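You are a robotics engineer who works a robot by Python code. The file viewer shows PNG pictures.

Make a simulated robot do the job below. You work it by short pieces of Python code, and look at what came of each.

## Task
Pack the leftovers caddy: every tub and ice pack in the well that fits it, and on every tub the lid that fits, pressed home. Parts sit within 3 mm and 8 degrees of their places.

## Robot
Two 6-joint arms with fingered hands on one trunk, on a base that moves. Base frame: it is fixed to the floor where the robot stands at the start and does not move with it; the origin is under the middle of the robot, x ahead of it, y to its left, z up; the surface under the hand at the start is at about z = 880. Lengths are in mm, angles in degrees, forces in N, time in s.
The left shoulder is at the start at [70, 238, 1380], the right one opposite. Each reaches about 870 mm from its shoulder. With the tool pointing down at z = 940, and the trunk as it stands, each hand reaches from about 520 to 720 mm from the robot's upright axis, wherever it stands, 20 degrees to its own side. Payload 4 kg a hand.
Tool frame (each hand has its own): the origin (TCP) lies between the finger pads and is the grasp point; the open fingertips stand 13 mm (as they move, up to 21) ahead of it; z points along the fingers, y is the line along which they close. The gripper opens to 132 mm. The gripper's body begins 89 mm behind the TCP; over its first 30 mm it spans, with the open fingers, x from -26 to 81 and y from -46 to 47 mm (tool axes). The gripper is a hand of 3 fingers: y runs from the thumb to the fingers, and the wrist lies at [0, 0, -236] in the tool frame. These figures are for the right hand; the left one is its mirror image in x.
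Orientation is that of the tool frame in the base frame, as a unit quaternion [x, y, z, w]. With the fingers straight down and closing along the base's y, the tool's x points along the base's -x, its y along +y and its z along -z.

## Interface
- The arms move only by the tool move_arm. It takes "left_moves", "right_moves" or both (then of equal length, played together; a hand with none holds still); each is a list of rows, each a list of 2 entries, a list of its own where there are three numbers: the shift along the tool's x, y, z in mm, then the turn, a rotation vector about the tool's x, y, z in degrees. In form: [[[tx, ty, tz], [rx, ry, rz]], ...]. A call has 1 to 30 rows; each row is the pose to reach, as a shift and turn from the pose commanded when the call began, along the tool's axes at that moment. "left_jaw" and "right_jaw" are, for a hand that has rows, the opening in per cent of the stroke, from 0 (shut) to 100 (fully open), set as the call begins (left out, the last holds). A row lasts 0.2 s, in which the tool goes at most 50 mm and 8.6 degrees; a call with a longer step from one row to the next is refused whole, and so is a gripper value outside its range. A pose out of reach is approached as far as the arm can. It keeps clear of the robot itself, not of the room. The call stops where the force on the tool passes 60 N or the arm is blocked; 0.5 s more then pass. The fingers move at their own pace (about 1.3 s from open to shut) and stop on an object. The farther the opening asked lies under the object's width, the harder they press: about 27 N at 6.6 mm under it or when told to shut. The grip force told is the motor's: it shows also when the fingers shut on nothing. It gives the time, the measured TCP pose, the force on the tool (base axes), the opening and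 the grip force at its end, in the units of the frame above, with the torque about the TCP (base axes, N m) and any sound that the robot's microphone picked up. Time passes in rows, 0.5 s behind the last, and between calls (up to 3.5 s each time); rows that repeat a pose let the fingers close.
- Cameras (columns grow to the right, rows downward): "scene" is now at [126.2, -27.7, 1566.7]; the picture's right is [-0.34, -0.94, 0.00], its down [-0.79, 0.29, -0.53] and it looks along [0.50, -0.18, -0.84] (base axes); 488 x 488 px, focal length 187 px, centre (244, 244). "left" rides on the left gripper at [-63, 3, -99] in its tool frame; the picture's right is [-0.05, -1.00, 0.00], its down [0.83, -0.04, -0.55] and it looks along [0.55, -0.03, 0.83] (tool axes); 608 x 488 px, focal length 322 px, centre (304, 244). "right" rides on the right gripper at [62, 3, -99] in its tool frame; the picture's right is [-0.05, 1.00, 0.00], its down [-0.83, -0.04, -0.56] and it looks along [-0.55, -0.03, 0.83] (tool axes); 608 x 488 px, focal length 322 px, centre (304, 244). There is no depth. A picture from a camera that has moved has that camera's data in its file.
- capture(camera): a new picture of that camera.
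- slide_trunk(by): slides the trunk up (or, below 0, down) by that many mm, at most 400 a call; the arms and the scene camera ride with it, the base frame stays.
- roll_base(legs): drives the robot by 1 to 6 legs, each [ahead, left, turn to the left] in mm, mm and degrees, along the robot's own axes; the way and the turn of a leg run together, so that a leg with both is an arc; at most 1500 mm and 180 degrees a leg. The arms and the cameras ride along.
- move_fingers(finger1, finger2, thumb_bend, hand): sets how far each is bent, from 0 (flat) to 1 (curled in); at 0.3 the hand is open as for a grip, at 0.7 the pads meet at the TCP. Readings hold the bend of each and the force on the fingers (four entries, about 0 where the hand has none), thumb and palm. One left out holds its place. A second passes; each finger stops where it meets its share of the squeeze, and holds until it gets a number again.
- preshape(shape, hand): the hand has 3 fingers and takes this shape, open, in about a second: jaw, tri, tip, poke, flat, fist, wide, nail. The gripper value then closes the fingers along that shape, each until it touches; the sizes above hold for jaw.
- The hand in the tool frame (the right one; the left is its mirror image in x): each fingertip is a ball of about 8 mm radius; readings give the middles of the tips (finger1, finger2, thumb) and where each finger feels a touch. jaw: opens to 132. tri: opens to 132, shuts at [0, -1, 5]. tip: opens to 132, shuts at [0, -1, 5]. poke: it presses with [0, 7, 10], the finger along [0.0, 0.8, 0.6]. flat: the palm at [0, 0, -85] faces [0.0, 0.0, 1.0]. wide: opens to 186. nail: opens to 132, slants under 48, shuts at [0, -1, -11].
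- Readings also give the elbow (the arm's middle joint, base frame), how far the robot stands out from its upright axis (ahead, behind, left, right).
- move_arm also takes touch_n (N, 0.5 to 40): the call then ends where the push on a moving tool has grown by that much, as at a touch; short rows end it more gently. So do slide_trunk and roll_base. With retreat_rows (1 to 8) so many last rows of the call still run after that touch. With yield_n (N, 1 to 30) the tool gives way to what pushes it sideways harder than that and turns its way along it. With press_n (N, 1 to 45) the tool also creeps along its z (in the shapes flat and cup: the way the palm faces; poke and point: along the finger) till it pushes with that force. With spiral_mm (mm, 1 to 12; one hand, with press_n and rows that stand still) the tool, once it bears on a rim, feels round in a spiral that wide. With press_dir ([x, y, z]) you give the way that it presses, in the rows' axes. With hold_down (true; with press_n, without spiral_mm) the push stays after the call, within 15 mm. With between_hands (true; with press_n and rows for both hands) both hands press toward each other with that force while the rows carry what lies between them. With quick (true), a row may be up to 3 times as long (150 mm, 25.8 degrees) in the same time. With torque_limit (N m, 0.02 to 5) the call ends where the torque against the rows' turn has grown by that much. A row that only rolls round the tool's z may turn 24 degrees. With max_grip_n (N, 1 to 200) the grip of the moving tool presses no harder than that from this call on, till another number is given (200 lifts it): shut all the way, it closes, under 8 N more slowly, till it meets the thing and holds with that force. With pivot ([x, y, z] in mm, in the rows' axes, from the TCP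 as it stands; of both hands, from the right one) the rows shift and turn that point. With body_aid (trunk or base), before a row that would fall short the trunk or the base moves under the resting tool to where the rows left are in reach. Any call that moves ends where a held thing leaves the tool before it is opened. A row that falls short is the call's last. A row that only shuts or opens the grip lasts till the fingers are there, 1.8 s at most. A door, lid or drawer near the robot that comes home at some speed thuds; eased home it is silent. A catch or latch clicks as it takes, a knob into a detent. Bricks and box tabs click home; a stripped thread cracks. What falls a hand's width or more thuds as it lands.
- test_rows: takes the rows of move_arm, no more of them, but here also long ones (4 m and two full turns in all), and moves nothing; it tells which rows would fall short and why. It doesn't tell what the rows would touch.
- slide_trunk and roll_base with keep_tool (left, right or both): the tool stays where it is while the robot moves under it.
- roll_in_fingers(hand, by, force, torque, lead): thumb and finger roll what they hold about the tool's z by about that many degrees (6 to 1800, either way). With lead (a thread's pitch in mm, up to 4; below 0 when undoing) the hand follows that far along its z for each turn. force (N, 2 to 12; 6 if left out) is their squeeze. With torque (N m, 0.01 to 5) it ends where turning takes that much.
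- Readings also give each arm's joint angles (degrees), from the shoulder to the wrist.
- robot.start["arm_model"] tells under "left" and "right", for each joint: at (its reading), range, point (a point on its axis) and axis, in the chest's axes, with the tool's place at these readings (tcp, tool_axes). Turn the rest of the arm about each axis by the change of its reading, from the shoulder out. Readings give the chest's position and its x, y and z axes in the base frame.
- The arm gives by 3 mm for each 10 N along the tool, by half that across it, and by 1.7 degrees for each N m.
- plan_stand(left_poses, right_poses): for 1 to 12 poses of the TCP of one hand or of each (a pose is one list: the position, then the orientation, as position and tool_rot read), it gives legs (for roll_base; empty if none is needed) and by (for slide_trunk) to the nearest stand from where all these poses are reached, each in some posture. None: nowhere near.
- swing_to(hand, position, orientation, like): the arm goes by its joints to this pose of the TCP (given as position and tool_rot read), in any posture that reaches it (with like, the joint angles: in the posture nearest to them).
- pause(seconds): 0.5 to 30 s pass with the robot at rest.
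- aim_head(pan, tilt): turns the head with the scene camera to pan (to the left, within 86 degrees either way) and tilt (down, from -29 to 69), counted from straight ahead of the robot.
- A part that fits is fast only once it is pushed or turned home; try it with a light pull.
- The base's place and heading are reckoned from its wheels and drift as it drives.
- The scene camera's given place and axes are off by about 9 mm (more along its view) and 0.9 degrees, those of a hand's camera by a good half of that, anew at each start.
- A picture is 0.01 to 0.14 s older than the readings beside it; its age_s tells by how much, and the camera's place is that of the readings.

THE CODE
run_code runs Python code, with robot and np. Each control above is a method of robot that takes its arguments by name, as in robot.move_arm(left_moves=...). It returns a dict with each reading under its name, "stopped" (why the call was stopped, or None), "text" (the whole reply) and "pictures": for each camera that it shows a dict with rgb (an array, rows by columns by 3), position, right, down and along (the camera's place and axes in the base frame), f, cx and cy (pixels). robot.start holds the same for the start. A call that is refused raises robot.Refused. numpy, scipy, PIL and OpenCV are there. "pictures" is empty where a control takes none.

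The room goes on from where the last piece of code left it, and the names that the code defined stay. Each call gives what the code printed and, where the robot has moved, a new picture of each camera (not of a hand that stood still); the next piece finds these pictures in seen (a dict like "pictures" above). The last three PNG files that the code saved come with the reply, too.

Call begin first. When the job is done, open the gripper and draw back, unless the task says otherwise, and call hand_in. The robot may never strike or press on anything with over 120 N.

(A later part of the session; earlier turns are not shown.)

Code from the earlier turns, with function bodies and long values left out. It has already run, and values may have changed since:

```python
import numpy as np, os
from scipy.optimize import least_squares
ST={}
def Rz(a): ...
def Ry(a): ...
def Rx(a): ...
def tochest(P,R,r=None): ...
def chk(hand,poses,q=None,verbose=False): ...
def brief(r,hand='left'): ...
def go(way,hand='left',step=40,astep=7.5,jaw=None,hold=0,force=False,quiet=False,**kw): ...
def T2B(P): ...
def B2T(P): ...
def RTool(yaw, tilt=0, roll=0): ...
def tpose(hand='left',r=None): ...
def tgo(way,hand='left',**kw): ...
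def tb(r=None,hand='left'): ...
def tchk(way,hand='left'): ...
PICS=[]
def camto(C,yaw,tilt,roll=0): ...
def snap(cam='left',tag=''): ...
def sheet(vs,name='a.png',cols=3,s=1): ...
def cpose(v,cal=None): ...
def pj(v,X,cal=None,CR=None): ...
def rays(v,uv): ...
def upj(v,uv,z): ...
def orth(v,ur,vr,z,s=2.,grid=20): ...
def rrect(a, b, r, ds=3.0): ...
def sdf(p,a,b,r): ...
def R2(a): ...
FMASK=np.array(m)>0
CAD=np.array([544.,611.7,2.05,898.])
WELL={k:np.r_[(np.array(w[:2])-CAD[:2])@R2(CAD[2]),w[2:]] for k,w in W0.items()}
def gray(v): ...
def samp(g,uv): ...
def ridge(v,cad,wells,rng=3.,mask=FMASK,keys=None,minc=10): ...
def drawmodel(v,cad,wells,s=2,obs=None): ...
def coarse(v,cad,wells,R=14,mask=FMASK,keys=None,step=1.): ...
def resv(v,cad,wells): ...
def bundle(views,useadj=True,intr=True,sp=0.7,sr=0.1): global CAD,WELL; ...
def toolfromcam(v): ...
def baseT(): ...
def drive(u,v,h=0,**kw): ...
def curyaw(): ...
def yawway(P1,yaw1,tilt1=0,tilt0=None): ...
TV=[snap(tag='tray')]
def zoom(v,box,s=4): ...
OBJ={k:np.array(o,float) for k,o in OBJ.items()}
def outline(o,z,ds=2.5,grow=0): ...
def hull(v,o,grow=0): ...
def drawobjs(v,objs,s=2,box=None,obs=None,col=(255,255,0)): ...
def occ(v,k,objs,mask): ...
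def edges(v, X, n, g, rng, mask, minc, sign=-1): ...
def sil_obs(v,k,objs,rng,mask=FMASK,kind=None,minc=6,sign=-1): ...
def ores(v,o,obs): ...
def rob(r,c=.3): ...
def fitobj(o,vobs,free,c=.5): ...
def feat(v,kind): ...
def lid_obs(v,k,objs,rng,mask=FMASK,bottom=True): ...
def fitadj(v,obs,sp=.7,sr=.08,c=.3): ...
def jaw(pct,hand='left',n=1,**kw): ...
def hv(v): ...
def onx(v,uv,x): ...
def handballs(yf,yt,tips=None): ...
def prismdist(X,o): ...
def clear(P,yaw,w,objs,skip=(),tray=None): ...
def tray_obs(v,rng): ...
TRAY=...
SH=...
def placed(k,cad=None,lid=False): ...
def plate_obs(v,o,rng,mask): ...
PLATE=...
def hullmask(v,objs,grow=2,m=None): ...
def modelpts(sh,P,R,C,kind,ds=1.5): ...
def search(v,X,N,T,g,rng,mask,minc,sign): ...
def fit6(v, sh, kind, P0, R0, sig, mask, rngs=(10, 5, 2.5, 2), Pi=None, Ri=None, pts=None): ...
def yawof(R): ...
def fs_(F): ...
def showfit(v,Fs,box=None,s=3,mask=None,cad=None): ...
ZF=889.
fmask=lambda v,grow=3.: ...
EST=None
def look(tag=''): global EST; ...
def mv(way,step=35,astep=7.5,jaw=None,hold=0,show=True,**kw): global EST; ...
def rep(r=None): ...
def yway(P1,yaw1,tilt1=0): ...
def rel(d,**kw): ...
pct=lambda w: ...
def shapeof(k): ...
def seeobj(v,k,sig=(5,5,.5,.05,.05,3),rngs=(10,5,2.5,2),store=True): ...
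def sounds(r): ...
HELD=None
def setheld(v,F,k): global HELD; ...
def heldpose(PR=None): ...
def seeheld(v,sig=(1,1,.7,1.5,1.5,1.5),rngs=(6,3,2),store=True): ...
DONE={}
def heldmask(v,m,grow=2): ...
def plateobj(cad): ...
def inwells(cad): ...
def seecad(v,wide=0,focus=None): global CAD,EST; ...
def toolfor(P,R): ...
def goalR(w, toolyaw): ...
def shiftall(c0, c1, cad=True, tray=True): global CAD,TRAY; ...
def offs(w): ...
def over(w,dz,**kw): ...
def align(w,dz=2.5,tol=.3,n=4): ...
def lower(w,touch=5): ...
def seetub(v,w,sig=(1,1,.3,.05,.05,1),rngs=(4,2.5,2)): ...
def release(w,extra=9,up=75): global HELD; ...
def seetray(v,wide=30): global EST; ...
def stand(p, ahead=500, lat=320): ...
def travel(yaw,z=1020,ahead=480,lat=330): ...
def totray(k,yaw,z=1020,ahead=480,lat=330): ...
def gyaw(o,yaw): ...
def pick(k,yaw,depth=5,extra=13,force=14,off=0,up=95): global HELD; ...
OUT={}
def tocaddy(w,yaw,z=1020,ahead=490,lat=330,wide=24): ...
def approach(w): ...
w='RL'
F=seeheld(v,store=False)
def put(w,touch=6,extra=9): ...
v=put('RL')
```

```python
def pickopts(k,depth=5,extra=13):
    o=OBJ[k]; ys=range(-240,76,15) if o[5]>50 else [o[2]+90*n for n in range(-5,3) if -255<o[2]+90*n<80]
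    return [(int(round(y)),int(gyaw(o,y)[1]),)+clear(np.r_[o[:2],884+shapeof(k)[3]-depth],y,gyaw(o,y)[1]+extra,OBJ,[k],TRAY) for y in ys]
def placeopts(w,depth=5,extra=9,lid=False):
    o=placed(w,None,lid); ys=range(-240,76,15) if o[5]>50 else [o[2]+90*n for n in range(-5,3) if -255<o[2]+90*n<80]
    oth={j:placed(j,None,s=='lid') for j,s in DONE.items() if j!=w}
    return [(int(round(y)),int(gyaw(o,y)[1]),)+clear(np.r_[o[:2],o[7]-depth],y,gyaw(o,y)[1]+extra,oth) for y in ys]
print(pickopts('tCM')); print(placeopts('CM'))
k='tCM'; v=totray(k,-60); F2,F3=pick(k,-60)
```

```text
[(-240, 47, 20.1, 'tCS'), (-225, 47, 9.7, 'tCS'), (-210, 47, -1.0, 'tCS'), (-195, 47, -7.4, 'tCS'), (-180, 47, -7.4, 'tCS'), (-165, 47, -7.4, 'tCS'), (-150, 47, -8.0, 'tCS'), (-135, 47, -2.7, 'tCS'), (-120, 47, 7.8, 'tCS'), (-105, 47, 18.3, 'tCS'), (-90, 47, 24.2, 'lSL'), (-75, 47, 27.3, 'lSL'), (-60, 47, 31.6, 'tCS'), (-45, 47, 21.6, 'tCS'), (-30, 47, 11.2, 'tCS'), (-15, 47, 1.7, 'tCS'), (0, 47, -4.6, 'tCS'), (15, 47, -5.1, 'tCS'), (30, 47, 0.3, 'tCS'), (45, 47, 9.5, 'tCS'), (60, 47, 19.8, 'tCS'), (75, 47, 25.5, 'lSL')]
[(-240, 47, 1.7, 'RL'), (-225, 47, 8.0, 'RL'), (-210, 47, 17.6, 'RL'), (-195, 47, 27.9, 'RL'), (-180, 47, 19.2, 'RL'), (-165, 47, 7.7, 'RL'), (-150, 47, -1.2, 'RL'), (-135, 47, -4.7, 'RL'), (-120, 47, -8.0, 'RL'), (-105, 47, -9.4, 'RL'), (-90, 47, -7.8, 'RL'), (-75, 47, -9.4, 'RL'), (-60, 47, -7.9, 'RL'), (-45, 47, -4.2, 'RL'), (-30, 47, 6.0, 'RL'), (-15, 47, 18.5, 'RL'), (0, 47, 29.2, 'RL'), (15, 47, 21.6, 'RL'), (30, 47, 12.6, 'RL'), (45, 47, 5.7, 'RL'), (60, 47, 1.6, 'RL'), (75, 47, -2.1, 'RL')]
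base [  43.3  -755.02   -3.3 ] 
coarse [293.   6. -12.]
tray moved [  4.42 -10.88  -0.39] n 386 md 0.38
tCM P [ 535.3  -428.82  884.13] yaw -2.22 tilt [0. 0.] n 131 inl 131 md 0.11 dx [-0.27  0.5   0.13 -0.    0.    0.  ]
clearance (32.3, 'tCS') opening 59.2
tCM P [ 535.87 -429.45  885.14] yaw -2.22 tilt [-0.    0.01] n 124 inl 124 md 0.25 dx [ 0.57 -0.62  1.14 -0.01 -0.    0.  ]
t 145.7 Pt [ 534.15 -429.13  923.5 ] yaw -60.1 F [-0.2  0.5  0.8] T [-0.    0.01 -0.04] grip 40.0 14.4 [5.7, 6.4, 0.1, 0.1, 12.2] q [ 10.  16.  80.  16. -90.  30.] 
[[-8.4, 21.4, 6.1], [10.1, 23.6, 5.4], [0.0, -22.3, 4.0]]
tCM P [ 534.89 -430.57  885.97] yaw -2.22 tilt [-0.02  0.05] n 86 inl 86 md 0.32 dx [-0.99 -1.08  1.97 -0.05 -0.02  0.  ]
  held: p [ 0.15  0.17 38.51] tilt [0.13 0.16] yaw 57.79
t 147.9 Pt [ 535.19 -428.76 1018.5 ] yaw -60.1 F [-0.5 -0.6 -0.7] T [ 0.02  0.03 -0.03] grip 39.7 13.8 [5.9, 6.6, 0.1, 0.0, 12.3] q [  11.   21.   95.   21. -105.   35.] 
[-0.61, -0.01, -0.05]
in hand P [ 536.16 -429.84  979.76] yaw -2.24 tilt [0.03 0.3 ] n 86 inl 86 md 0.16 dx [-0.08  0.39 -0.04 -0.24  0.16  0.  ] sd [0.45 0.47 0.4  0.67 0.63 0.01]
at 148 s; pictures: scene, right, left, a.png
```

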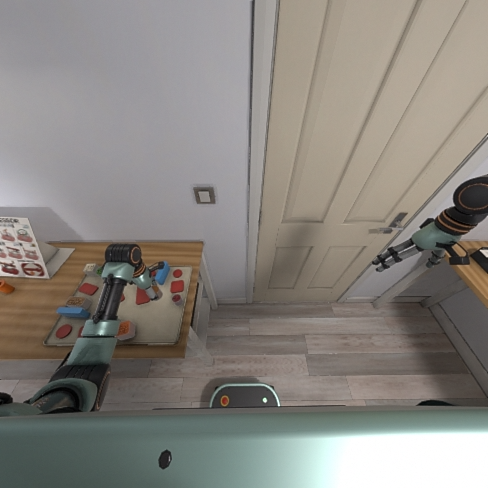

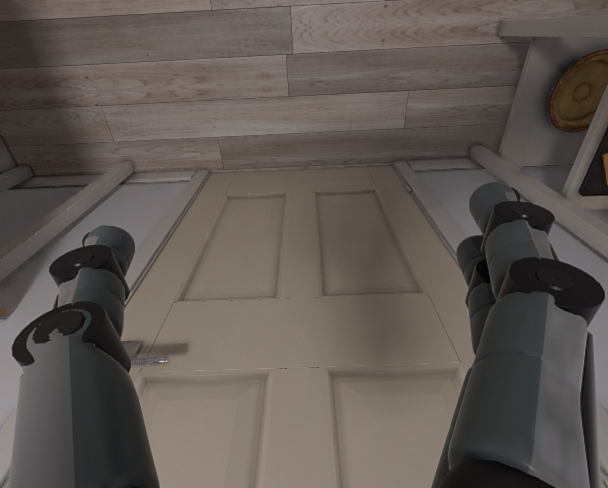

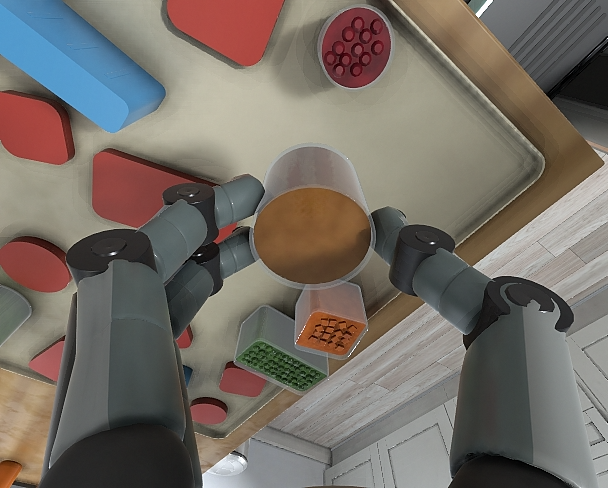

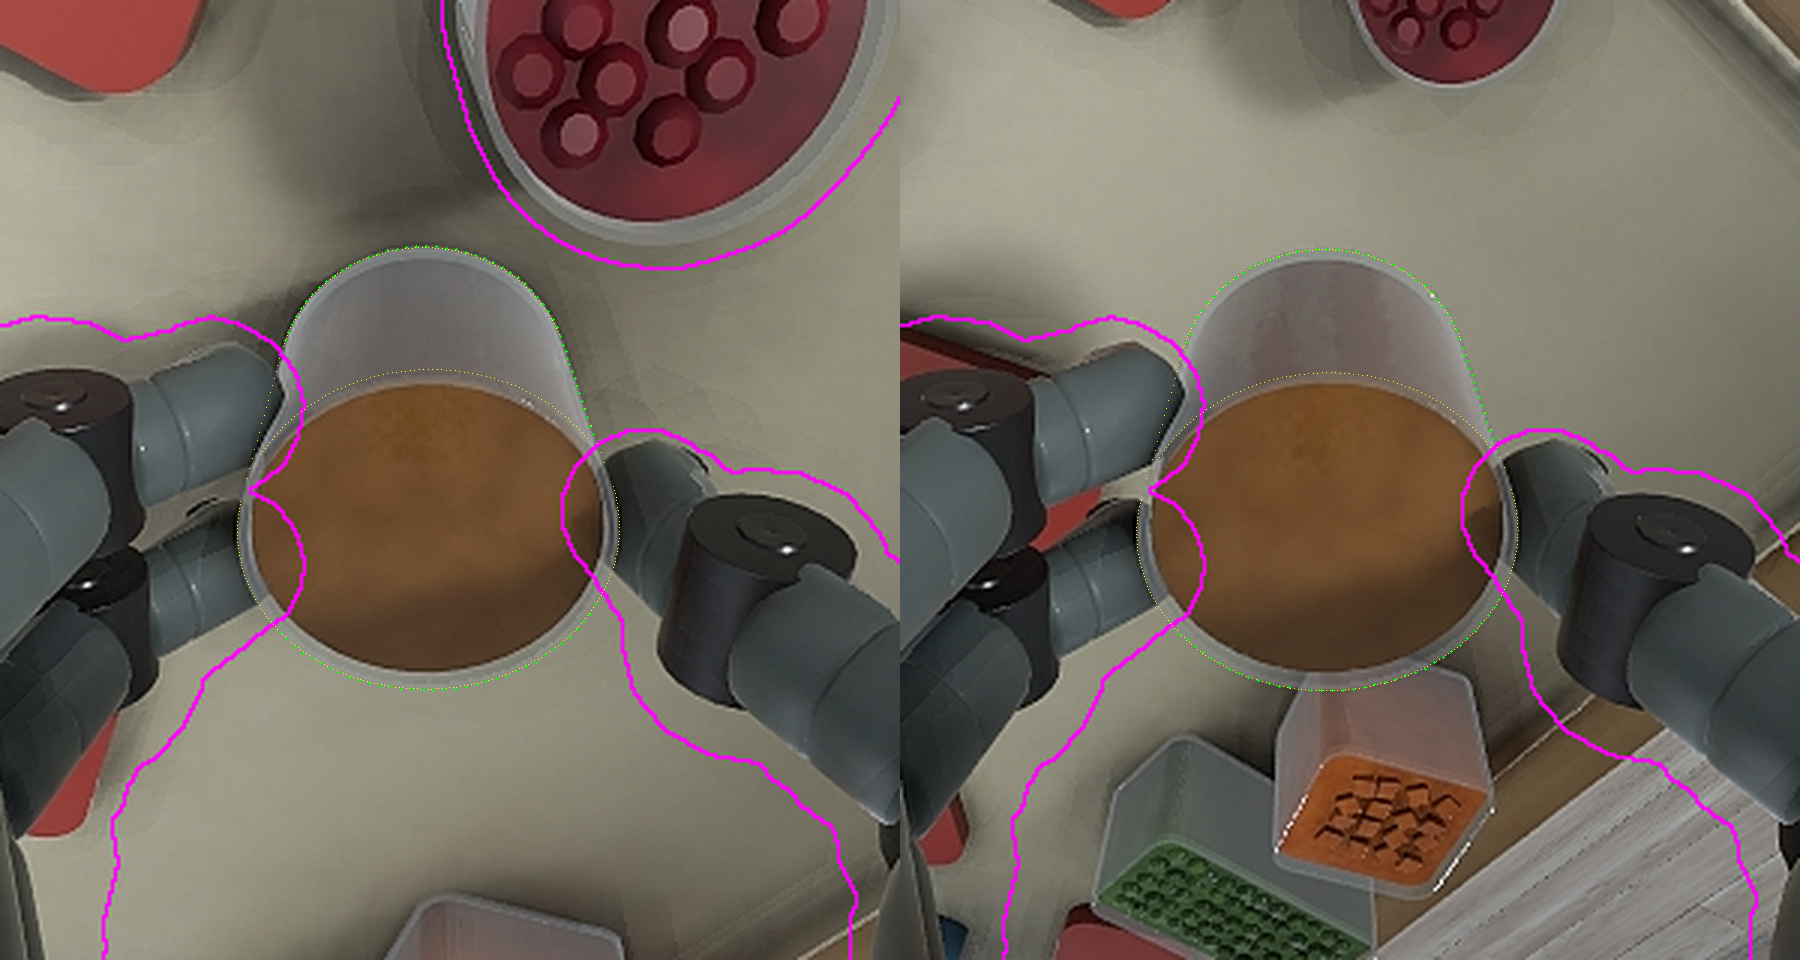

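```python
SH.update({'SS':(40.3,40.3,8.2,41),'SM':(47.3,47.3,8.2,45),'SL':(54.3,54.3,8.2,49),'CS':(40.3,40.3,99,41),'CM':(47.3,47.3,99,45),'CL':(54.3,54.3,99,49),'RS':(40.3,76.4,8.2,41),'RM':(47.3,92.1,8.2,45),'RL':(54.3,108.3,8.2,49)})
LIDSH={'SS':(45.3,45.3,11,9.),'SM':(52.5,52.5,11,9.),'SL':(59.3,59.3,11,9.),'CS':(45.2,45.2,99,9.),'CM':(52.4,52.4,99,9.),'CL':(59.25,59.25,99,9.),'RS':(45.4,81.5,11,9.),'RM':(52.5,97.3,11,9.),'RL':(59.3,113.5,11,9.)}
def shapeof(k): return SH[k[1:]] if k[0]=='t' else SH['IL'] if k[0]=='i' else LIDSH[k[1:]]
OBJ[k]=OUT[k]; v2=PICS[-2]; F2=seeobj(v2,k,sig=(3,3,.6,.15,.15,3),store=False); setheld(v2,F2,k); del OBJ[k]
w='CM'; v=tocaddy(w,0); v=approach(w); F=seeheld(v,store=False)
showfit(v,[F],(170,60,470,380),3,None,CAD).save('b.png')
v=put(w)
```

```text
tCM P [ 534.71 -430.28  885.42] yaw -2.22 tilt [-0.02  0.05] n 86 inl 86 md 0.36 dx [-1.17 -0.79  1.42 -0.05 -0.02  0.  ]
  held: p [ 0.49  0.16 39.06] tilt [0.13 0.16] yaw 57.79
base [ 67.77 378.92  -3.9 ] 
coarse [4014.     6.    -4.5]
caddy [585.53 565.68  -1.11] moved [ 6.82 -3.9  -0.64] n 260 md 0.07 plate n 26 md 0.24 dz -0.63 focus n 0
caddy [587.42 565.82  -1.03] moved [1.89 0.14 0.07] n 116 md 0.09 plate n 21 md 0.12 dz 0.82 focus n 0
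offset of part from well [-0.8   0.62] z over rim 4.48 rot [-0.26  0.01  0.17]
caddy [584.66 566.59  -1.09] moved [-2.76  0.78 -0.05] n 119 md 0.09 plate n 22 md 0.19 dz 0.80 focus n 0
offset of part from well [0.49 0.3 ] z over rim 3.20 rot [ 0.27  0.06 -0.01]
caddy [585.29 566.32  -0.98] moved [ 0.63 -0.28  0.11] n 120 md 0.10 plate n 22 md 0.26 dz -0.11 focus n 0
offset of part from well [0.07 0.03] z over rim 1.96 rot [-0.01 -0.06 -0.02]
in hand P [582.64 668.64 905.58] yaw 57.09 tilt [-0.65  0.22] n 73 inl 73 md 0.18 dx [-0.24  0.15  0.27 -0.21 -0.59  0.  ] sd [0.61 0.39 0.4  0.63 0.81 0.01]
t 162.4 Pt [584.5  669.24 927.1 ] yaw -0.7 F [-1.5  0.7  0.7] T [ 0.01  0.   -0.02] grip 40.0 14.1 [5.8, 7.1, 0.0, 0.0, 12.5] q [ 15.  11.  76.  10. -91.  90.] 
caddy [584.66 567.12  -1.12] moved [-0.62  0.8  -0.14] n 103 md 0.10 plate n 19 md 0.23 dz 0.35 focus n 0
offset of part from well [ 0.45 -0.58] z over rim -14.51 rot [ 0.09 -0.08 -0.1 ]
t 163.8 Pt [583.92 669.53 926.7 ] yaw -0.7 F [ 0.2 -0.1  0.1] T [-0.01  0.    0.  ] grip 51.9 0.1 [0.1, 0.1, 0.0, 0.0, 0.1] q [ 15.  11.  75.  10. -91.  90.] 
t 166.1 Pt [ 583.66  669.63 1001.2 ] yaw -0.7 F [ 0.1  0.4 -0.2] T [-0.   -0.01 -0.02] grip 91.1 0.0 [0.0, 0.0, 0.0, 0.0, 0.1] q [  15.   13.   88.   13. -104.   92.] 
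caddy [585.23 566.68  -1.12] moved [ 0.57 -0.44 -0.01] n 280 md 0.09 plate n 42 md 0.24 dz 0.01 focus n 0
at 166 s; pictures: scene, right, left, b.png, a.png
```

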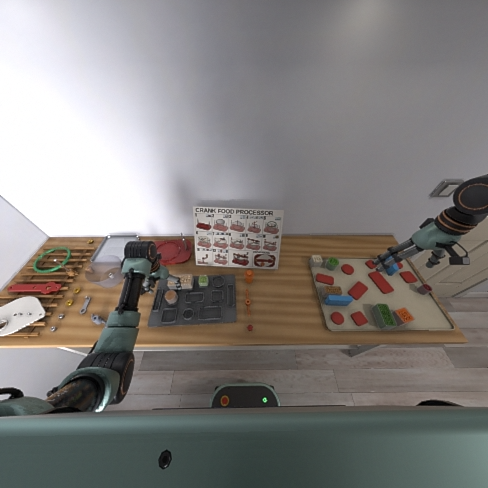

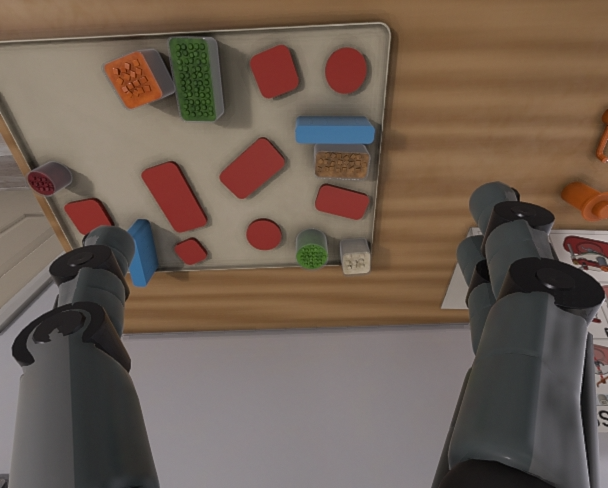

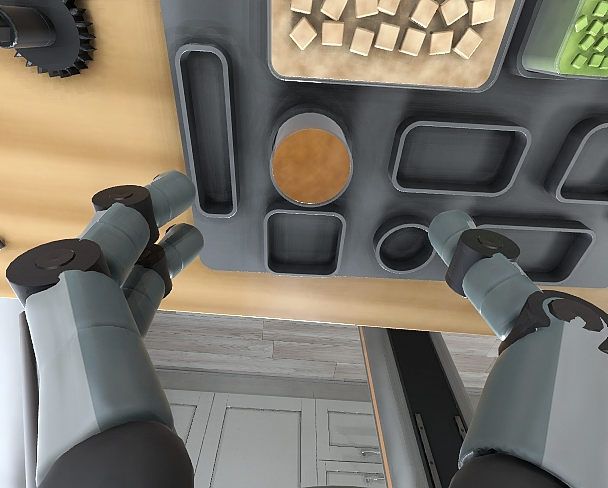

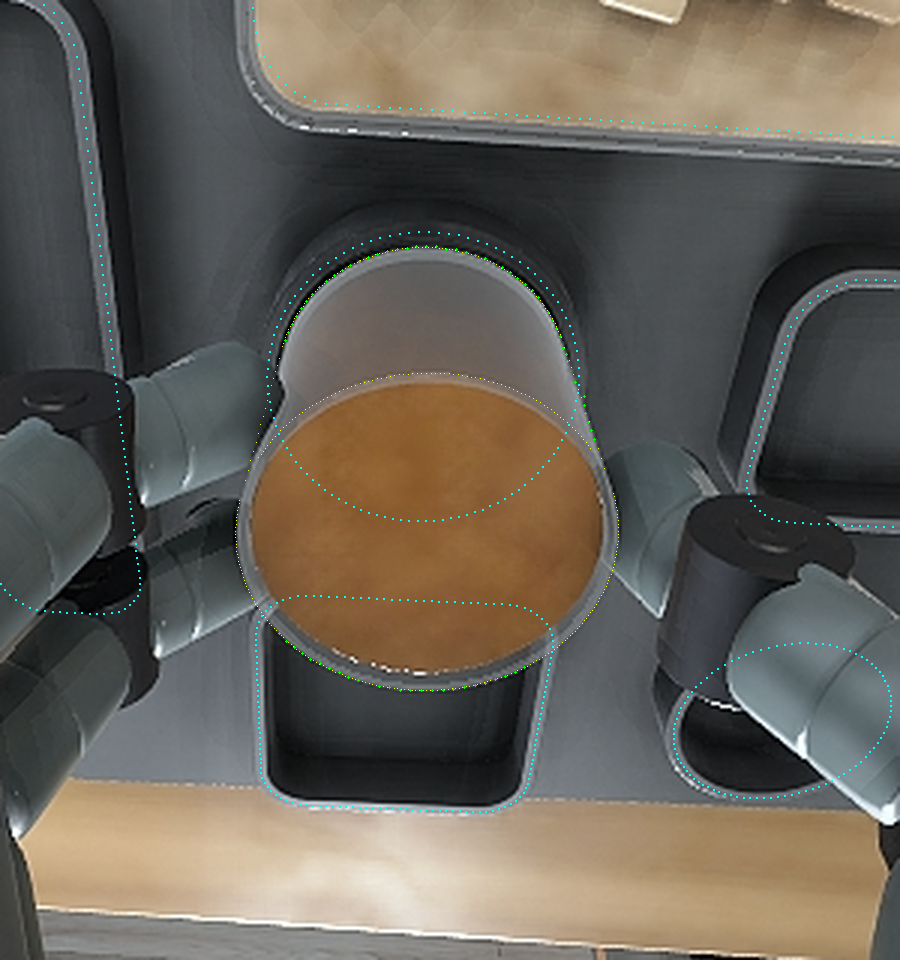

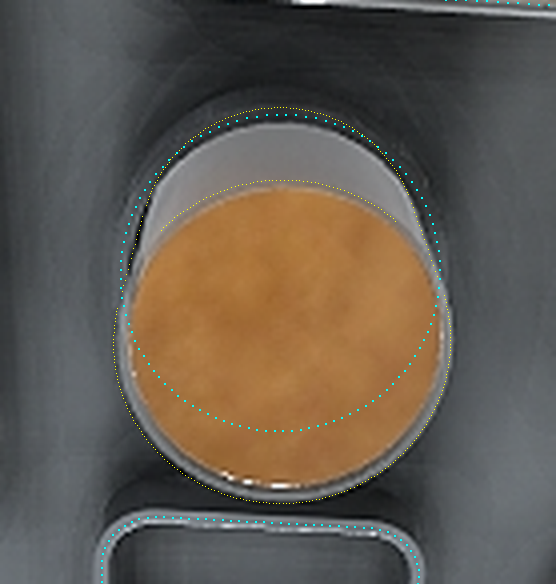

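```python
def cycle(k,w,py,wy,depth=5,extra=13,rel_extra=9,ahead=480,off=0,wide=24):
    v=totray(k,py,ahead=ahead); F2,F3=pick(k,py,depth,extra,off=off)
    if np.abs(F3['x'][:3]).max()>1.2 or np.abs(F3['x'][3:]).max()>1.8: raise RuntimeError('slip?')
    return deliver(w,wy,rel_extra,wide)
def deliver(w,wy,rel_extra=9,wide=24):
    v=tocaddy(w,wy,wide=wide); ims=[showfit(v,[],(0,0,608,488),1,v['cmask'],CAD)]
    ims[0].save('a.png')
    if len(v['obs'])<40: raise RuntimeError('few rim points')
    v=approach(w); F=seeheld(v,store=False); ims.append(showfit(v,[F],(160,80,460,324),2,None,CAD))
    v=put(w,extra=rel_extra); ims.append(showfit(v,[dict(P=np.r_[placed(w)[:2],ZF],R=Rz(placed(w)[2]),sh=SH[w])],(160,30,460,274),2,None,CAD))
    sheet(ims,'a.png',3); return v
print([o for o in placeopts('CS') if o[2]>15])
v=cycle('tCS','CS',-88,-88)
```

```text
[(-240, 40, 34.2, 'CM'), (-225, 40, 32.3, 'CM'), (-210, 40, 33.2, 'CM'), (-195, 40, 38.7, 'CM'), (-180, 40, 46.6, 'CM'), (-165, 40, 55.8, 'CM'), (-150, 40, 65.9, 'CM'), (-135, 40, 65.8, 'RL'), (-120, 40, 57.4, 'CM'), (-105, 40, 45.3, 'CM'), (-90, 40, 34.9, 'CM'), (-75, 40, 27.7, 'CM'), (-60, 40, 25.6, 'CM'), (-45, 40, 28.3, 'CM'), (-30, 40, 26.0, 'CM'), (-15, 40, 26.7, 'CM'), (0, 40, 32.7, 'CM'), (15, 40, 42.5, 'CM'), (30, 40, 54.3, 'CM'), (45, 40, 66.7, 'CM'), (60, 40, 63.7, 'RL'), (75, 40, 56.1, 'RL')]
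base [  58.24 -832.18   -3.6 ] 
coarse [403.8   6.  -14. ]
tray moved [  5.12 -14.73  -0.35] n 555 md 0.31
tCS P [ 544.76 -507.12  884.  ] yaw -3.20 tilt [0. 0.] n 110 inl 110 md 0.15 dx [-0.24  1.29 -0.   -0.    0.    0.  ]
clearance (17.3, 'lSL') opening 53.4
tCS P [ 544.71 -507.94  884.16] yaw -3.20 tilt [0. 0.] n 107 inl 107 md 0.21 dx [-0.05 -0.82  0.16 -0.    0.    0.  ]
t 180.0 Pt [ 542.51 -506.31  918.8 ] yaw -88.1 F [-0.1 -0.6  0.4] T [-0.02 -0.02  0.01] grip 33.0 14.0 [6.1, 7.0, 0.1, 0.0, 13.1] q [  8.  17.  80.  17. -89.   3.] 
[[-9.1, 18.6, 5.2], [9.4, 18.4, 4.8], [-0.1, -18.9, 4.7]]
tCS P [ 544.51 -508.73  884.75] yaw -3.20 tilt [0.02 0.03] n 68 inl 68 md 0.25 dx [-0.19 -0.77  0.75 -0.03  0.02  0.  ]
  held: p [-1.08 -0.31 34.33] tilt [-0.07  0.32] yaw 84.86
t 182.1 Pt [ 541.84 -505.08 1015.9 ] yaw -88.1 F [ 0.1  0.4 -0.4] T [-0.01 -0.03  0.02] grip 33.0 14.0 [6.6, 6.8, 0.0, 0.1, 13.2] q [   9.   22.   96.   23. -104.    8.] 
[-0.54, 0.28, 0.25]
in hand P [ 542.8  -506.61  980.12] yaw -3.27 tilt [0.77 0.19] n 67 inl 65 md 0.18 dx [ 0.35  0.28  0.02 -0.2   0.63  0.  ] sd [0.37 0.57 0.47 0.8  0.66 0.01]
base [ 16.82 287.68  -4.5 ] 
coarse [2326.3    7.5  -10.5]
caddy [605.18 541.3   -2.29] moved [  8.13 -10.49  -0.82] n 131 md 0.08 plate n 53 md 0.12 dz 1.04 focus n 0
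caddy [605.78 541.4   -2.27] moved [0.61 0.09 0.03] n 140 md 0.10 plate n 63 md 0.13 dz 0.67 focus n 0
offset of part from well [-0.21 -0.41] z over rim 5.58 rot [ 0.06  0.19 -0.02]
caddy [604.32 542.76  -2.21] moved [-1.47  1.36  0.06] n 142 md 0.09 plate n 64 md 0.10 dz -0.49 focus n 0
offset of part from well [ 0.22 -0.06] z over rim 1.98 rot [-0.05 -0.4   0.02]
in hand P [529.1  568.   905.62] yaw -3.47 tilt [-0.22  0.78] n 54 inl 52 md 0.17 dx [ 0.01  0.17  0.3  -0.73  0.18  0.  ] sd [0.51 0.59 0.48 0.84 0.85 0.01]
t 195.3 Pt [527.65 569.71 922.4 ] yaw -88.3 F [-0.4  0.4  2. ] T [ 0.02  0.03 -0.02] grip 32.9 14.2 [6.7, 6.6, 0.1, 0.1, 13.2] q [ 13.  11.  78.  11. -90.   4.] 
caddy [604.97 541.21  -2.25] moved [ 0.65 -1.55 -0.04] n 156 md 0.08 plate n 61 md 0.10 dz 0.27 focus n 0
offset of part from well [ 0.48 -0.25] z over rim -14.62 rot [-0.   -0.3  -0.01]
t 196.7 Pt [528.34 570.13 921.2 ] yaw -88.3 F [0.1 0.6 0.6] T [-0.01  0.02  0.04] grip 45.1 0.0 [0.0, 0.1, 0.0, 0.0, 0.1] q [ 13.  11.  78.  11. -90.   4.] 
t 199.0 Pt [527.41 569.27 995.7 ] yaw -88.3 F [0.3 0.  0.1] T [0.   0.02 0.  ] grip 90.1 0.1 [0.1, 0.0, 0.1, 0.0, 0.1] q [  13.   14.   90.   14. -102.    6.] 
caddy [603.27 540.04  -2.25] moved [-1.7  -1.17 -0.01] n 189 md 0.09 plate n 81 md 0.12 dz -0.86 focus n 0
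at 199 s; pictures: scene, right, left, a.png
```

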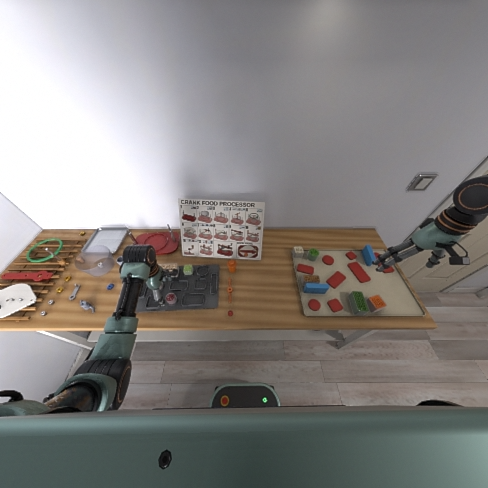

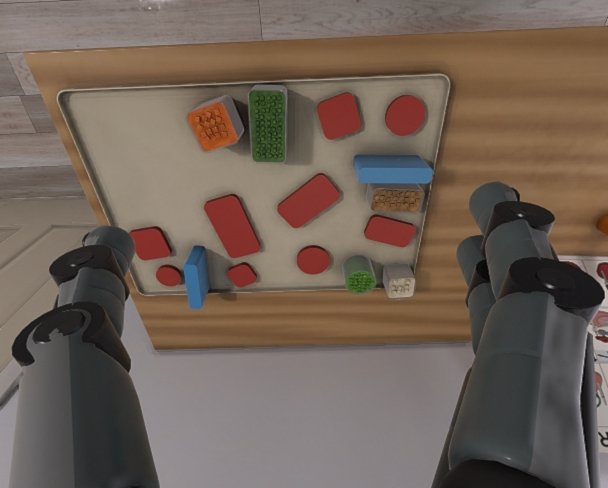

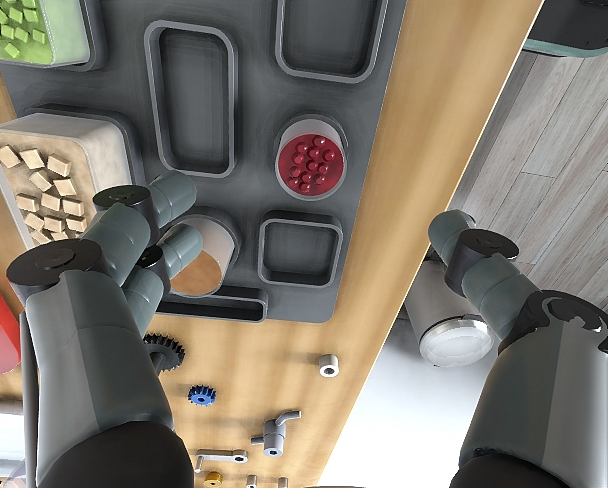

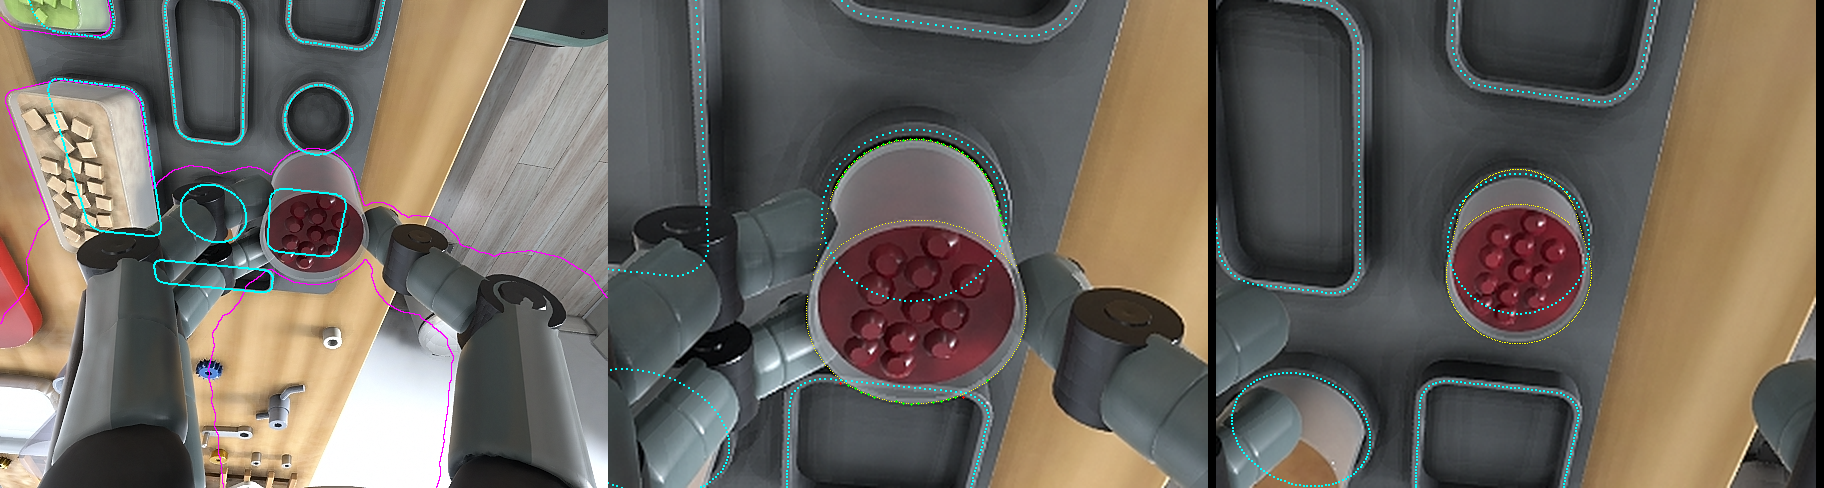

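```python
print(pickopts('tSL'),placeopts('SL'))
print(pickopts('tRM'),placeopts('RM'))
best=max(placeopts('SL'),key=lambda o:o[2]); pb=max(pickopts('tSL'),key=lambda o:o[2]); print(pb,best)
v=cycle('tSL','SL',pb[0],best[0])
```

```text
[(-170, 54, -2.1, 'tRM'), (-80, 54, 11.2, 'tRM'), (10, 54, -7.2, 'tRM')] [(-182, 54, 9.9, 'CS'), (-92, 54, -0.6, 'CM'), (-2, 54, 10.9, 'CS')]
[(-189, 47, -16.5, 'tSL'), (-99, 92, 18.3, 'rim'), (-9, 47, -7.9, 'tSL')] [(-182, 92, 4.7, 'CS'), (-92, 47, 58.6, 'CS'), (-2, 92, 5.7, 'CS')]
(-80, 54, 11.2, 'tRM') (-2, 54, 10.9, 'CS')
base [ -61.46 -636.06   -4.4 ] 
coarse [237.6  10.   -2. ]
tray moved [ 8.64 -1.11 -0.42] n 267 md 0.24
tSL P [ 440.21 -328.88  884.22] yaw 9.87 tilt [0. 0.] n 150 inl 147 md 0.10 dx [ 1.03  0.45  0.22 -0.    0.    0.1 ]
clearance (11.0, 'tRM') opening 66.5
tSL P [ 440.49 -329.11  884.73] yaw 9.93 tilt [-0.  0.] n 138 inl 136 md 0.13 dx [ 0.28 -0.23  0.73 -0.   -0.    0.06]
t 210.2 Pt [ 438.14 -327.93  926.9 ] yaw -80.0 F [ 1.  -0.7  0.4] T [ 0.    0.   -0.01] grip 49.0 13.8 [6.3, 6.3, 0.1, 0.0, 12.7] q [ 10.  16.  80.  16. -91.  12.] 
[[-12.7, 26.4, 6.0], [11.3, 26.8, 5.2], [0.9, -26.8, 4.6]]
tSL P [ 439.6  -329.81  884.6 ] yaw 9.89 tilt [0.03 0.04] n 103 inl 103 md 0.21 dx [-0.86 -0.67  0.6  -0.04  0.03 -0.04]
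  held: p [-0.15 -0.9  42.5 ] tilt [0.04 0.12] yaw 89.90
t 212.4 Pt [ 439.42 -328.56 1020.6 ] yaw -80.0 F [ 0.3 -1.3 -1.2] T [0.01 0.03 0.  ] grip 49.0 14.3 [6.8, 6.7, 0.1, 0.1, 13.6] q [  11.   20.   95.   21. -106.   17.] 
[-0.36, -0.12, -0.69]
in hand P [ 438.38 -329.6   978.39] yaw 10.10 tilt [0.29 0.02] n 103 inl 102 md 0.13 dx [-0.18  0.13  0.08 -0.05  0.11  0.19] sd [0.23 0.29 0.24 0.43 0.44 0.45]
base [ 42.99 357.08  -5.3 ] 
coarse [3217.7    7.5   -6. ]
caddy [626.72 531.49  -3.29] moved [ 8.26 -6.26 -0.61] n 181 md 0.08 plate n 58 md 0.27 dz 0.19 focus n 0
caddy [627.13 532.9   -3.23] moved [0.4  1.41 0.06] n 87 md 0.05 plate n 15 md 0.35 dz 0.51 focus n 0
offset of part from well [-0.26  0.58] z over rim 5.13 rot [-0.18 -0.07 -0.09]
caddy [626.66 532.05  -3.26] moved [-0.47 -0.85 -0.03] n 73 md 0.07 plate n 12 md 0.28 dz 0.84 focus n 0
offset of part from well [-0.35  0.11] z over rim 2.13 rot [-0.15 -0.01 -0.07]
caddy [627.04 532.48  -3.14] moved [0.38 0.43 0.12] n 74 md 0.06 plate n 10 md 0.19 dz 0.73 focus n 0
offset of part from well [0.24 0.77] z over rim 2.39 rot [ 0.43  0.06 -0.07]
caddy [626.81 532.49  -3.22] moved [-0.24  0.01 -0.09] n 79 md 0.07 plate n 9 md 0.18 dz 0.88 focus n 0
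offset of part from well [ 0.27 -0.38] z over rim 2.22 rot [-0.09  0.04  0.45]
caddy [627.43 532.87  -3.28] moved [ 0.63  0.38 -0.06] n 74 md 0.07 plate n 11 md 0.26 dz 0.69 focus n 0
offset of part from well [-0.64 -0.23] z over rim 3.04 rot [-0.03  0.14 -0.07]
in hand P [556.05 639.1  906.94] yaw 86.73 tilt [-0.72 -0.1 ] n 105 inl 103 md 0.23 dx [-0.27 -0.13  0.55  0.12 -0.87  0.08] sd [0.48 0.28 0.28 0.49 0.63 0.5 ]
t 228.2 Pt [554.9  640.37 931.2 ] yaw -3.2 F [-0.9 -0.5  1.2] T [ 0.01 -0.    0.  ] grip 49.0 14.2 [6.9, 7.1, 0.0, 0.0, 14.2] q [ 13.  13.  78.  13. -92.  89.] 
caddy [627.5  532.01  -3.35] moved [ 0.06 -0.86 -0.07] n 54 md 0.01 plate n 4 md 0.14 dz 0.13 focus n 0
offset of part from well [0.25 0.06] z over rim -14.71 rot [-0.05  0.06 -0.05]
t 229.6 Pt [555.86 640.92 931.  ] yaw -3.2 F [-0.1  0.3  0.1] T [ 0.    0.01 -0.01] grip 61.1 0.1 [0.0, 0.1, 0.0, 0.0, 0.0] q [ 13.  13.  78.  13. -91.  89.] 
t 232.0 Pt [ 556.52  639.24 1005.8 ] yaw -3.2 F [ 0.5 -0.1  0.2] T [ 0.01 -0.   -0.02] grip 88.8 0.0 [0.0, 0.0, 0.0, 0.0, 0.0] q [  14.   15.   91.   15. -104.   92.] 
caddy [626.91 531.87  -3.26] moved [-0.58 -0.14  0.09] n 146 md 0.07 plate n 61 md 0.22 dz 0.67 focus n 0
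at 232 s; pictures: scene, right, left, a.png
```

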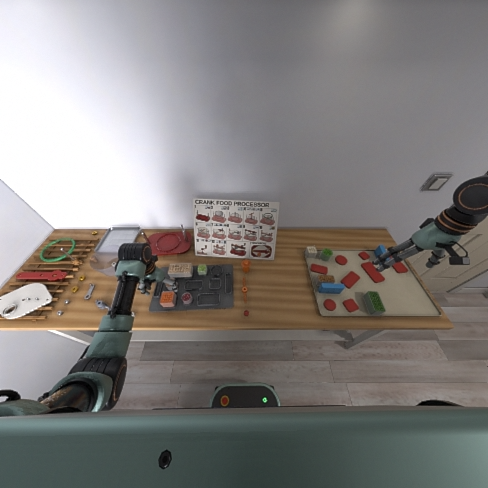

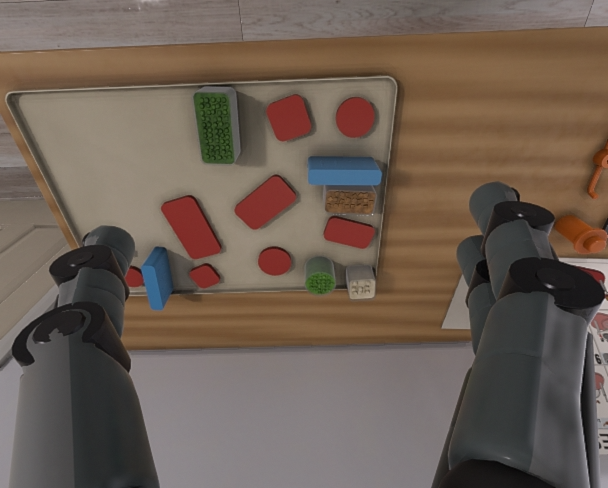

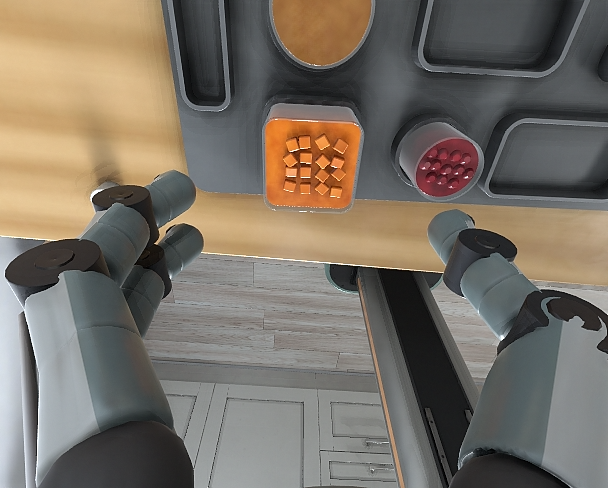

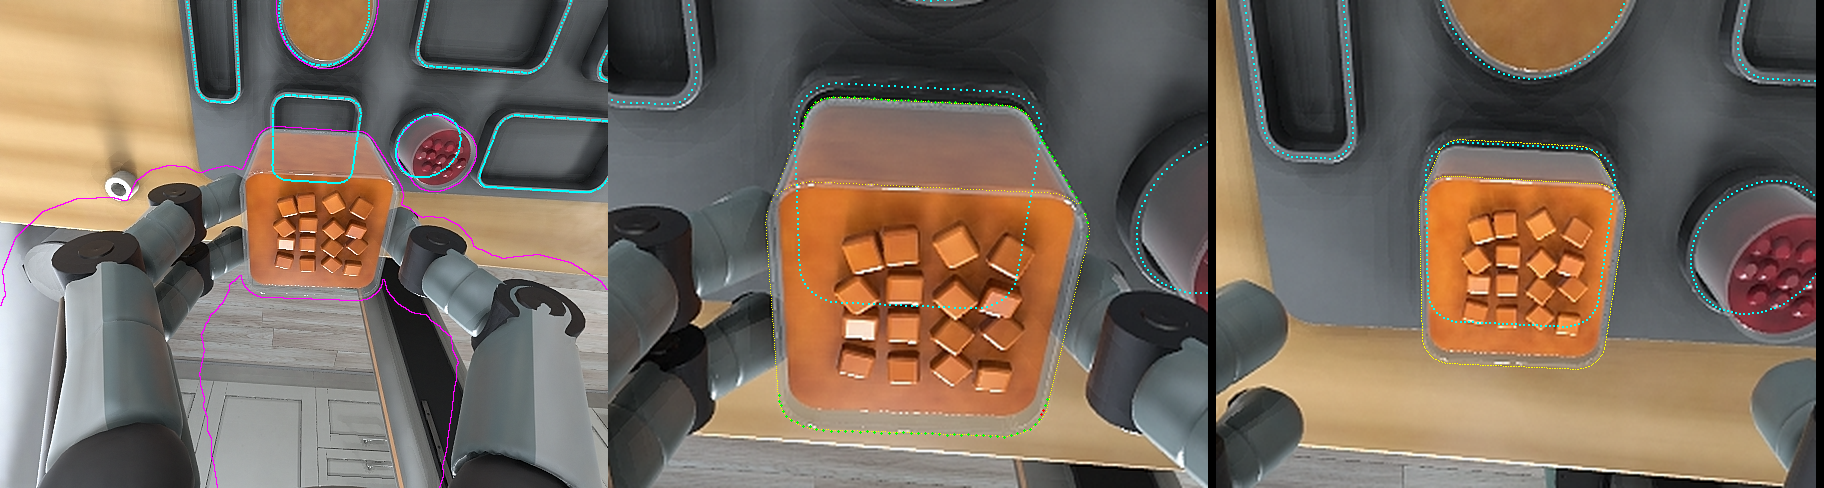

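```python
T0={'SM':(724.98,6.3,1.64),'CL':(702.56,-67.49,0),'RS':(554.41,-18.01,-6.35),'SS':(502.14,-281.26,-5.39),'RM':(438.39,-196.04,84.72),'SL':(432.44,-265.88,14.22),'CM':(541.59,-386.9,0),'CS':(552.98,-447.55,0),'RL':(464.38,-400.77,-21.67)}
FOOD={w:[1.4,4.] for w in T0}
def foodpts(w,P,R,C,ds=2.,food=None):
    a,b,r,h=SH[w]; ins,dep=food or FOOD[w]; p,n=rrect(a,b,r,ds); p=p-n*ins; c=R.T@(C-P); fc=((c[:2]-p)*n).sum(1)/abs(c[2]-h)
    X=np.c_[p,np.where(fc>0,h,h-dep)]; return X,np.c_[n,0*fc],np.c_[-n[:,1],n[:,0],0*fc],fc
ims=[]
for w,t in T0.items():
    P=np.array([t[0],t[1],884.]); R=Rz(t[2]); x=np.array([1.4,4.,0,0])
    for rng in (4,2.5,2):
        ob=[]
        for v in TV:
            X,N,T,fc=foodpts(w,P,R,cpose(v)[0],food=list(x[:2])); ok,q,u=search(v,X@R.T+P,N@R.T,T@R.T,feat(v,'sat'),rng,FMASK,4,-1); ob.append((v,ok,q,u,fc))
        def res(x):
            out=[]
            for v,ok,q,u,fc in ob:
                X=foodpts(w,P,R,cpose(v)[0],food=list(x[:2]))[0]; X[:,2]=np.where(fc>0,SH[w][3],SH[w][3]-x[1]); out.append(((pj(v,X@R.T+P+[x[2],x[3],0])-q)*u).sum(1)[ok])
            return np.concatenate(out)
        x=least_squares(lambda x:np.r_[rob(res(x),.6),x[2:]/.3],x).x
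    r=res(x); FOOD[w]=list(x[:2]); print(w,x,len(r),'md %.2f'%np.median(np.abs(r)))
```

```text
SM [ 1.31  5.37 -0.05 -0.07] 125 md 0.19
CL [ 1.39  4.31 -0.06 -0.08] 252 md 0.16
RS [1.33 4.65 0.13 0.07] 251 md 0.21
SS [ 1.26  4.15  0.08 -0.01] 360 md 0.16
RM [ 1.72  3.25  0.22 -0.05] 371 md 0.10
SL [ 1.47  4.    0.02 -0.03] 380 md 0.20
CM [1.59 1.66 0.07 0.13] 285 md 0.11
CS [1.49 4.55 0.07 0.25] 133 md 0.29
RL [1.12 5.81 0.15 0.05] 432 md 0.17
at 232 s; pictures: none, as the robot has not moved
```

```python
TOFF={w:np.zeros(4) for w in WELL}   # measured offset in the caddy's frame: du,dv,dyaw,dz
LOFF={w:np.zeros(4) for w in WELL}
def partpose(w,cad=None,lid=False):
    cad=CAD if cad is None else cad; t=(LOFF if lid else TOFF)[w]
    P=np.r_[cad[:2]+R2(cad[2])@(WELL[w][:2]+t[:2]),ZF+t[3]+(SH[w][3]-LIDIN if lid else 0)]
    return P,Rz(cad[2]+t[2]+(90 if w[0]=='I' else 0))
LIDIN=7.
def occl(X,C,objs):
    bad=np.zeros(len(X),bool)
    for o in objs:
        for t in np.linspace(0,1,6):
            z=np.maximum(X[:,2],o[6]); z=z+(o[7]-z)*t; q=X+(C-X)*((z-X[:,2])/(C[2]-X[:,2]))[:,None]
            bad|=(o[7]>X[:,2]-.5)&(sdf((q[:,:2]-o[:2])@R2(o[2]),*o[3:6])<1.5)
    return bad
def cadgroups(v,cad,only=None):
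    C,Rc=cpose(v); G=[]
    for w,s in DONE.items():
        if only and w not in only: continue
        oth=[placed(j,cad,t=='lid') for j,t in DONE.items() if j!=w]
        for o in oth: o[6]=903
        if w[0]=='I' or s=='lid':
            P,R=partpose(w,cad,s=='lid'); sh=LIDSH[w] if s=='lid' else SH[w]; p,n=rrect(*sh[:3],2.5); c=R.T@(C-P); fc=((c[:2]-p)*n).sum(1)/abs(c[2]-sh[3])
            X=np.c_[p,0*fc+sh[3]];N=np.c_[n,0*fc];T=np.c_[-n[:,1],n[:,0],0*fc]
            parts=[(fc<-.01,'nred' if s=='lid' else 'nblue',3),(fc>.15,'R' if s=='lid' else 'B',3)]
        else:
            P,R=partpose(w,cad); X,N,T,fc=foodpts(w,P,R,C,2.5); parts=[(np.abs(fc)>.0,'sat',3)]
        X=X@R.T+P;N=N@R.T;T=T@R.T; vis=~occl(X,C,oth)&((X-C)@Rc[:,2]>25)
        for sel,f,mc in parts:
            sel=sel&vis
            if sel.any(): G.append((w,X[sel],N[sel],T[sel],f,mc))
    return G
def seecad(v,wide=0,focus=None,wpart=.5,quiet=False):
    global CAD,EST
    m0=heldmask(v,fmask(v),1); empty=[w for w in WELL if w not in DONE]; cad=CAD.copy(); CR=cpose(v)
    if wide:
        G=cadgroups(v,cad); X,n=outline(plateobj(cad),PLATE[7],5); G.append(('p',X,n,None,'nblue',0))
        PP=[];NN=[]
        for k in empty:
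            p,n=rrect(*WELL[k][2:5],ds=4); PP.append((p+WELL[k][:2])@R2(cad[2]).T+cad[:2]); NN.append(n@R2(cad[2]).T)
        if empty: PP=np.vstack(PP);NN=np.vstack(NN); PP=np.c_[PP,0*PP[:,0]+cad[3]];NN=np.c_[NN,0*NN[:,0]]
        def okk(X):
            a=pj(v,X,CR=CR); ui=np.clip(a.astype(int),0,[607,487]); return (a[:,0]>2)&(a[:,0]<605)&(a[:,1]>2)&(a[:,1]<485)&~m0[ui[:,1],ui[:,0]]&((X-CR[0])@CR[1][:,2]>25)
        fsn=set(g[4] for g in G); GG=[(f,np.vstack([g[1] for g in G if g[4]==f]),np.vstack([g[2] for g in G if g[4]==f])) for f in fsn]; best=(-1,)
        for du in np.arange(-wide,wide+.1,1.5):
            for dv in np.arange(-wide,wide+.1,1.5):
                d=np.array([du,dv,0]); s=0
                for f,X,N in GG: s+=(np.clip((samp(feat(v,f),pj(v,X+d-1.5*N,CR=CR))-samp(feat(v,f),pj(v,X+d+1.5*N,CR=CR)))/30,0,1)*okk(X+d)).sum()
                if empty:
                    I=[samp(gray(v),pj(v,PP+d+t*NN,CR=CR)) for t in(-3,0,3)]; s+=(np.clip(np.minimum(I[1]-I[0],I[1]-I[2])/20,0,1)*okk(PP+d)).sum()
                if s>best[0]: best=(s,du,dv)
        cad[:2]+=best[1:]; print('coarse',np.round(best,1))
    for rng in (3.5,2,1.5):
        m=hullmask(v,inwells(cad),1,m0)
        v['obs']=ridge(v,cad,WELL,rng,m,empty,minc=6) if empty else []
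        mp=hullmask(v,[np.r_[cad[:2]+R2(cad[2])@w[:2],cad[2],w[2]+3,w[3]+3,w[4]+1.5,889,903.3] for w in WELL.values()],.5,m)
        po=plate_obs(v,plateobj(cad),rng*2,mp)
        Xs=[np.zeros((0,3))];Q=[np.zeros((0,2))];U=[np.zeros((0,2))]
        for w,X,N,T,f,mc in cadgroups(v,cad):
            ok,q,u=search(v,X,N,T,feat(v,f),rng*2,m0,mc,-1); Xs.append((X[ok]-[*cad[:2],0])@Rz(cad[2]));Q.append(q[ok]);U.append(u[ok])
        Xs=np.vstack(Xs);Q=np.vstack(Q);U=np.vstack(U)
        def rpart(c):
            X=Xs@Rz(c[2]).T+[*c[:2],0]; C,R=cpose(v); return ((pj(v,X)-Q)*U).sum(1)*((X-C)@R[:,2])/322
        def f(x):
            v['adj']=x[3:]; c=np.r_[x[:3],cad[3]]
            return np.r_[rob(resv(v,c,WELL),.3)/.4 if v['obs'] else [],rob(ores(v,plateobj(c),po),.5)/1.2,rob(rpart(c),.6)/.4*wpart,x[3:]/np.array([.01,.01,.6,.06,.06,.001]),(x[:3]-cad[:3])*.05]
        s=least_squares(f,np.r_[cad[:3],v.get('adj',np.zeros(6))+1e-5]); f(s.x); cad[:3]=s.x[:3]
    r=resv(v,cad,WELL) if v['obs'] else []; rp=ores(v,plateobj(cad),po); rq=rpart(cad); md=lambda r:np.median(np.abs(r)) if len(r) else 9
    if not quiet: print('caddy',cad[:3],'moved',cad[:3]-CAD[:3],'rims %d/%.2f plate %d/%.2f parts %d/%.2f dz %.2f'%(len(r),md(r),len(rp),md(rp),len(rq),md(rq),v['adj'][2]))
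    v['good']=sum(int((np.abs(x)<.7).sum()) for x in (r,rp,rq))
    CAD=cad; EST=toolfromcam(v); v['cmask']=m; v['cad']=cad.copy()
def measure(w,views,lid=False,sz=.05):
    # offset of a placed part in the caddy's frame, from registered views
    T=(LOFF if lid else TOFF); t0=T[w].copy()
    for rng in (4,2.5):
        ob=[]
        for v in views:
            if 'm0' not in v: v['m0']=heldmask(v,fmask(v),1)
            P,R=partpose(w,v['cad'],lid)
            for _,X,N,Tt,f,mc in cadgroups(v,v['cad'],[w]):
                ok,q,u=search(v,X,N,Tt,feat(v,f),rng,v['m0'],mc,-1); ob.append((v,(X[ok]-P)@R,q[ok],u[ok]))
        def res(x):
            T[w]=x; out=[np.zeros(0)]
            for v,X,q,u in ob:
                P,R=partpose(w,v['cad'],lid); out.append(((pj(v,X@R.T+P)-q)*u).sum(1))
            return np.concatenate(out)
        s=least_squares(lambda x:np.r_[rob(res(x),.7),(x-t0)/[2,2,.01 if w[0]=='C' else 2,sz]],T[w]+1e-4); r=res(s.x)
    print(w,'lid' if lid else 'part','offset',T[w],'n',len(r),'md %.2f'%(np.median(np.abs(r)) if len(r) else 9))
seecad(v,4)
for w in ('SL','CS','CM'): measure(w,[v])
def deliver(w,wy,rel_extra=9,wide=24):
    v=tocaddy(w,wy,wide=wide); ims=[showfit(v,[],(0,0,608,488),1,v['cmask'],CAD)]
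    ims[0].save('a.png')
    if v['good']<100: raise RuntimeError('few points')
    v=approach(w); F=seeheld(v,store=False); ims.append(showfit(v,[F],(160,80,460,324),2,None,CAD))
    v=put(w,extra=rel_extra); measure(w,[v]); seecad(v,quiet=True); P,R=partpose(w); ims.append(showfit(v,[dict(P=P,R=R,sh=SH[w])],(160,30,460,274),2,None,CAD))
    sheet(ims,'a.png',3); return v
print(pickopts('tRM'))
v=cycle('tRM','RM',-9,-92)
```

```text
coarse [ 0. -4. -4.]
caddy [622.91 527.87  -3.26] moved [-4. -4.  0.] rims 0/9.00 plate 0/9.00 parts 0/9.00 dz 0.00
SL part offset [0. 0. 0. 0.] n 0 md 9.00
CS part offset [0. 0. 0. 0.] n 0 md 9.00
CM part offset [0. 0. 0. 0.] n 0 md 9.00
[(-190, 47, 31.8, 'lSM'), (-100, 92, 18.3, 'rim'), (-10, 47, 29.1, 'lSM'), (80, 92, 18.3, 'rim')]
Traceback (most recent call last):
  File "code39", line 3, in cycle
    v=totray(k,py,ahead=ahead); F2,F3=pick(k,py,depth,extra,off=off)
  File "code33", line 44, in totray
    travel(yaw,z,ahead,lat); drive(*stand(OBJ[k],ahead,lat)); v=look(); md=seetray(v); return v
    ~~~~~~^^^^^^^^^^^^^^^^^
  File "code33", line 42, in travel
    mv(yway(P,yaw),show=False)
    ~~^^^^^^^^^^^^^^^^^^^^^^^^
  File "code26", line 15, in mv
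    if not ok: raise RuntimeError('unreachable %s'%(info,))
               ^^^^^^^^^^^^^^^^^^^^^^^^^^^^^^^^^^^^^^^^^^^^
RuntimeError: unreachable ('none', 0, array([ 362.39, -350.34, 1041.57]))
at 232 s; pictures: none, as the robot has not moved
```

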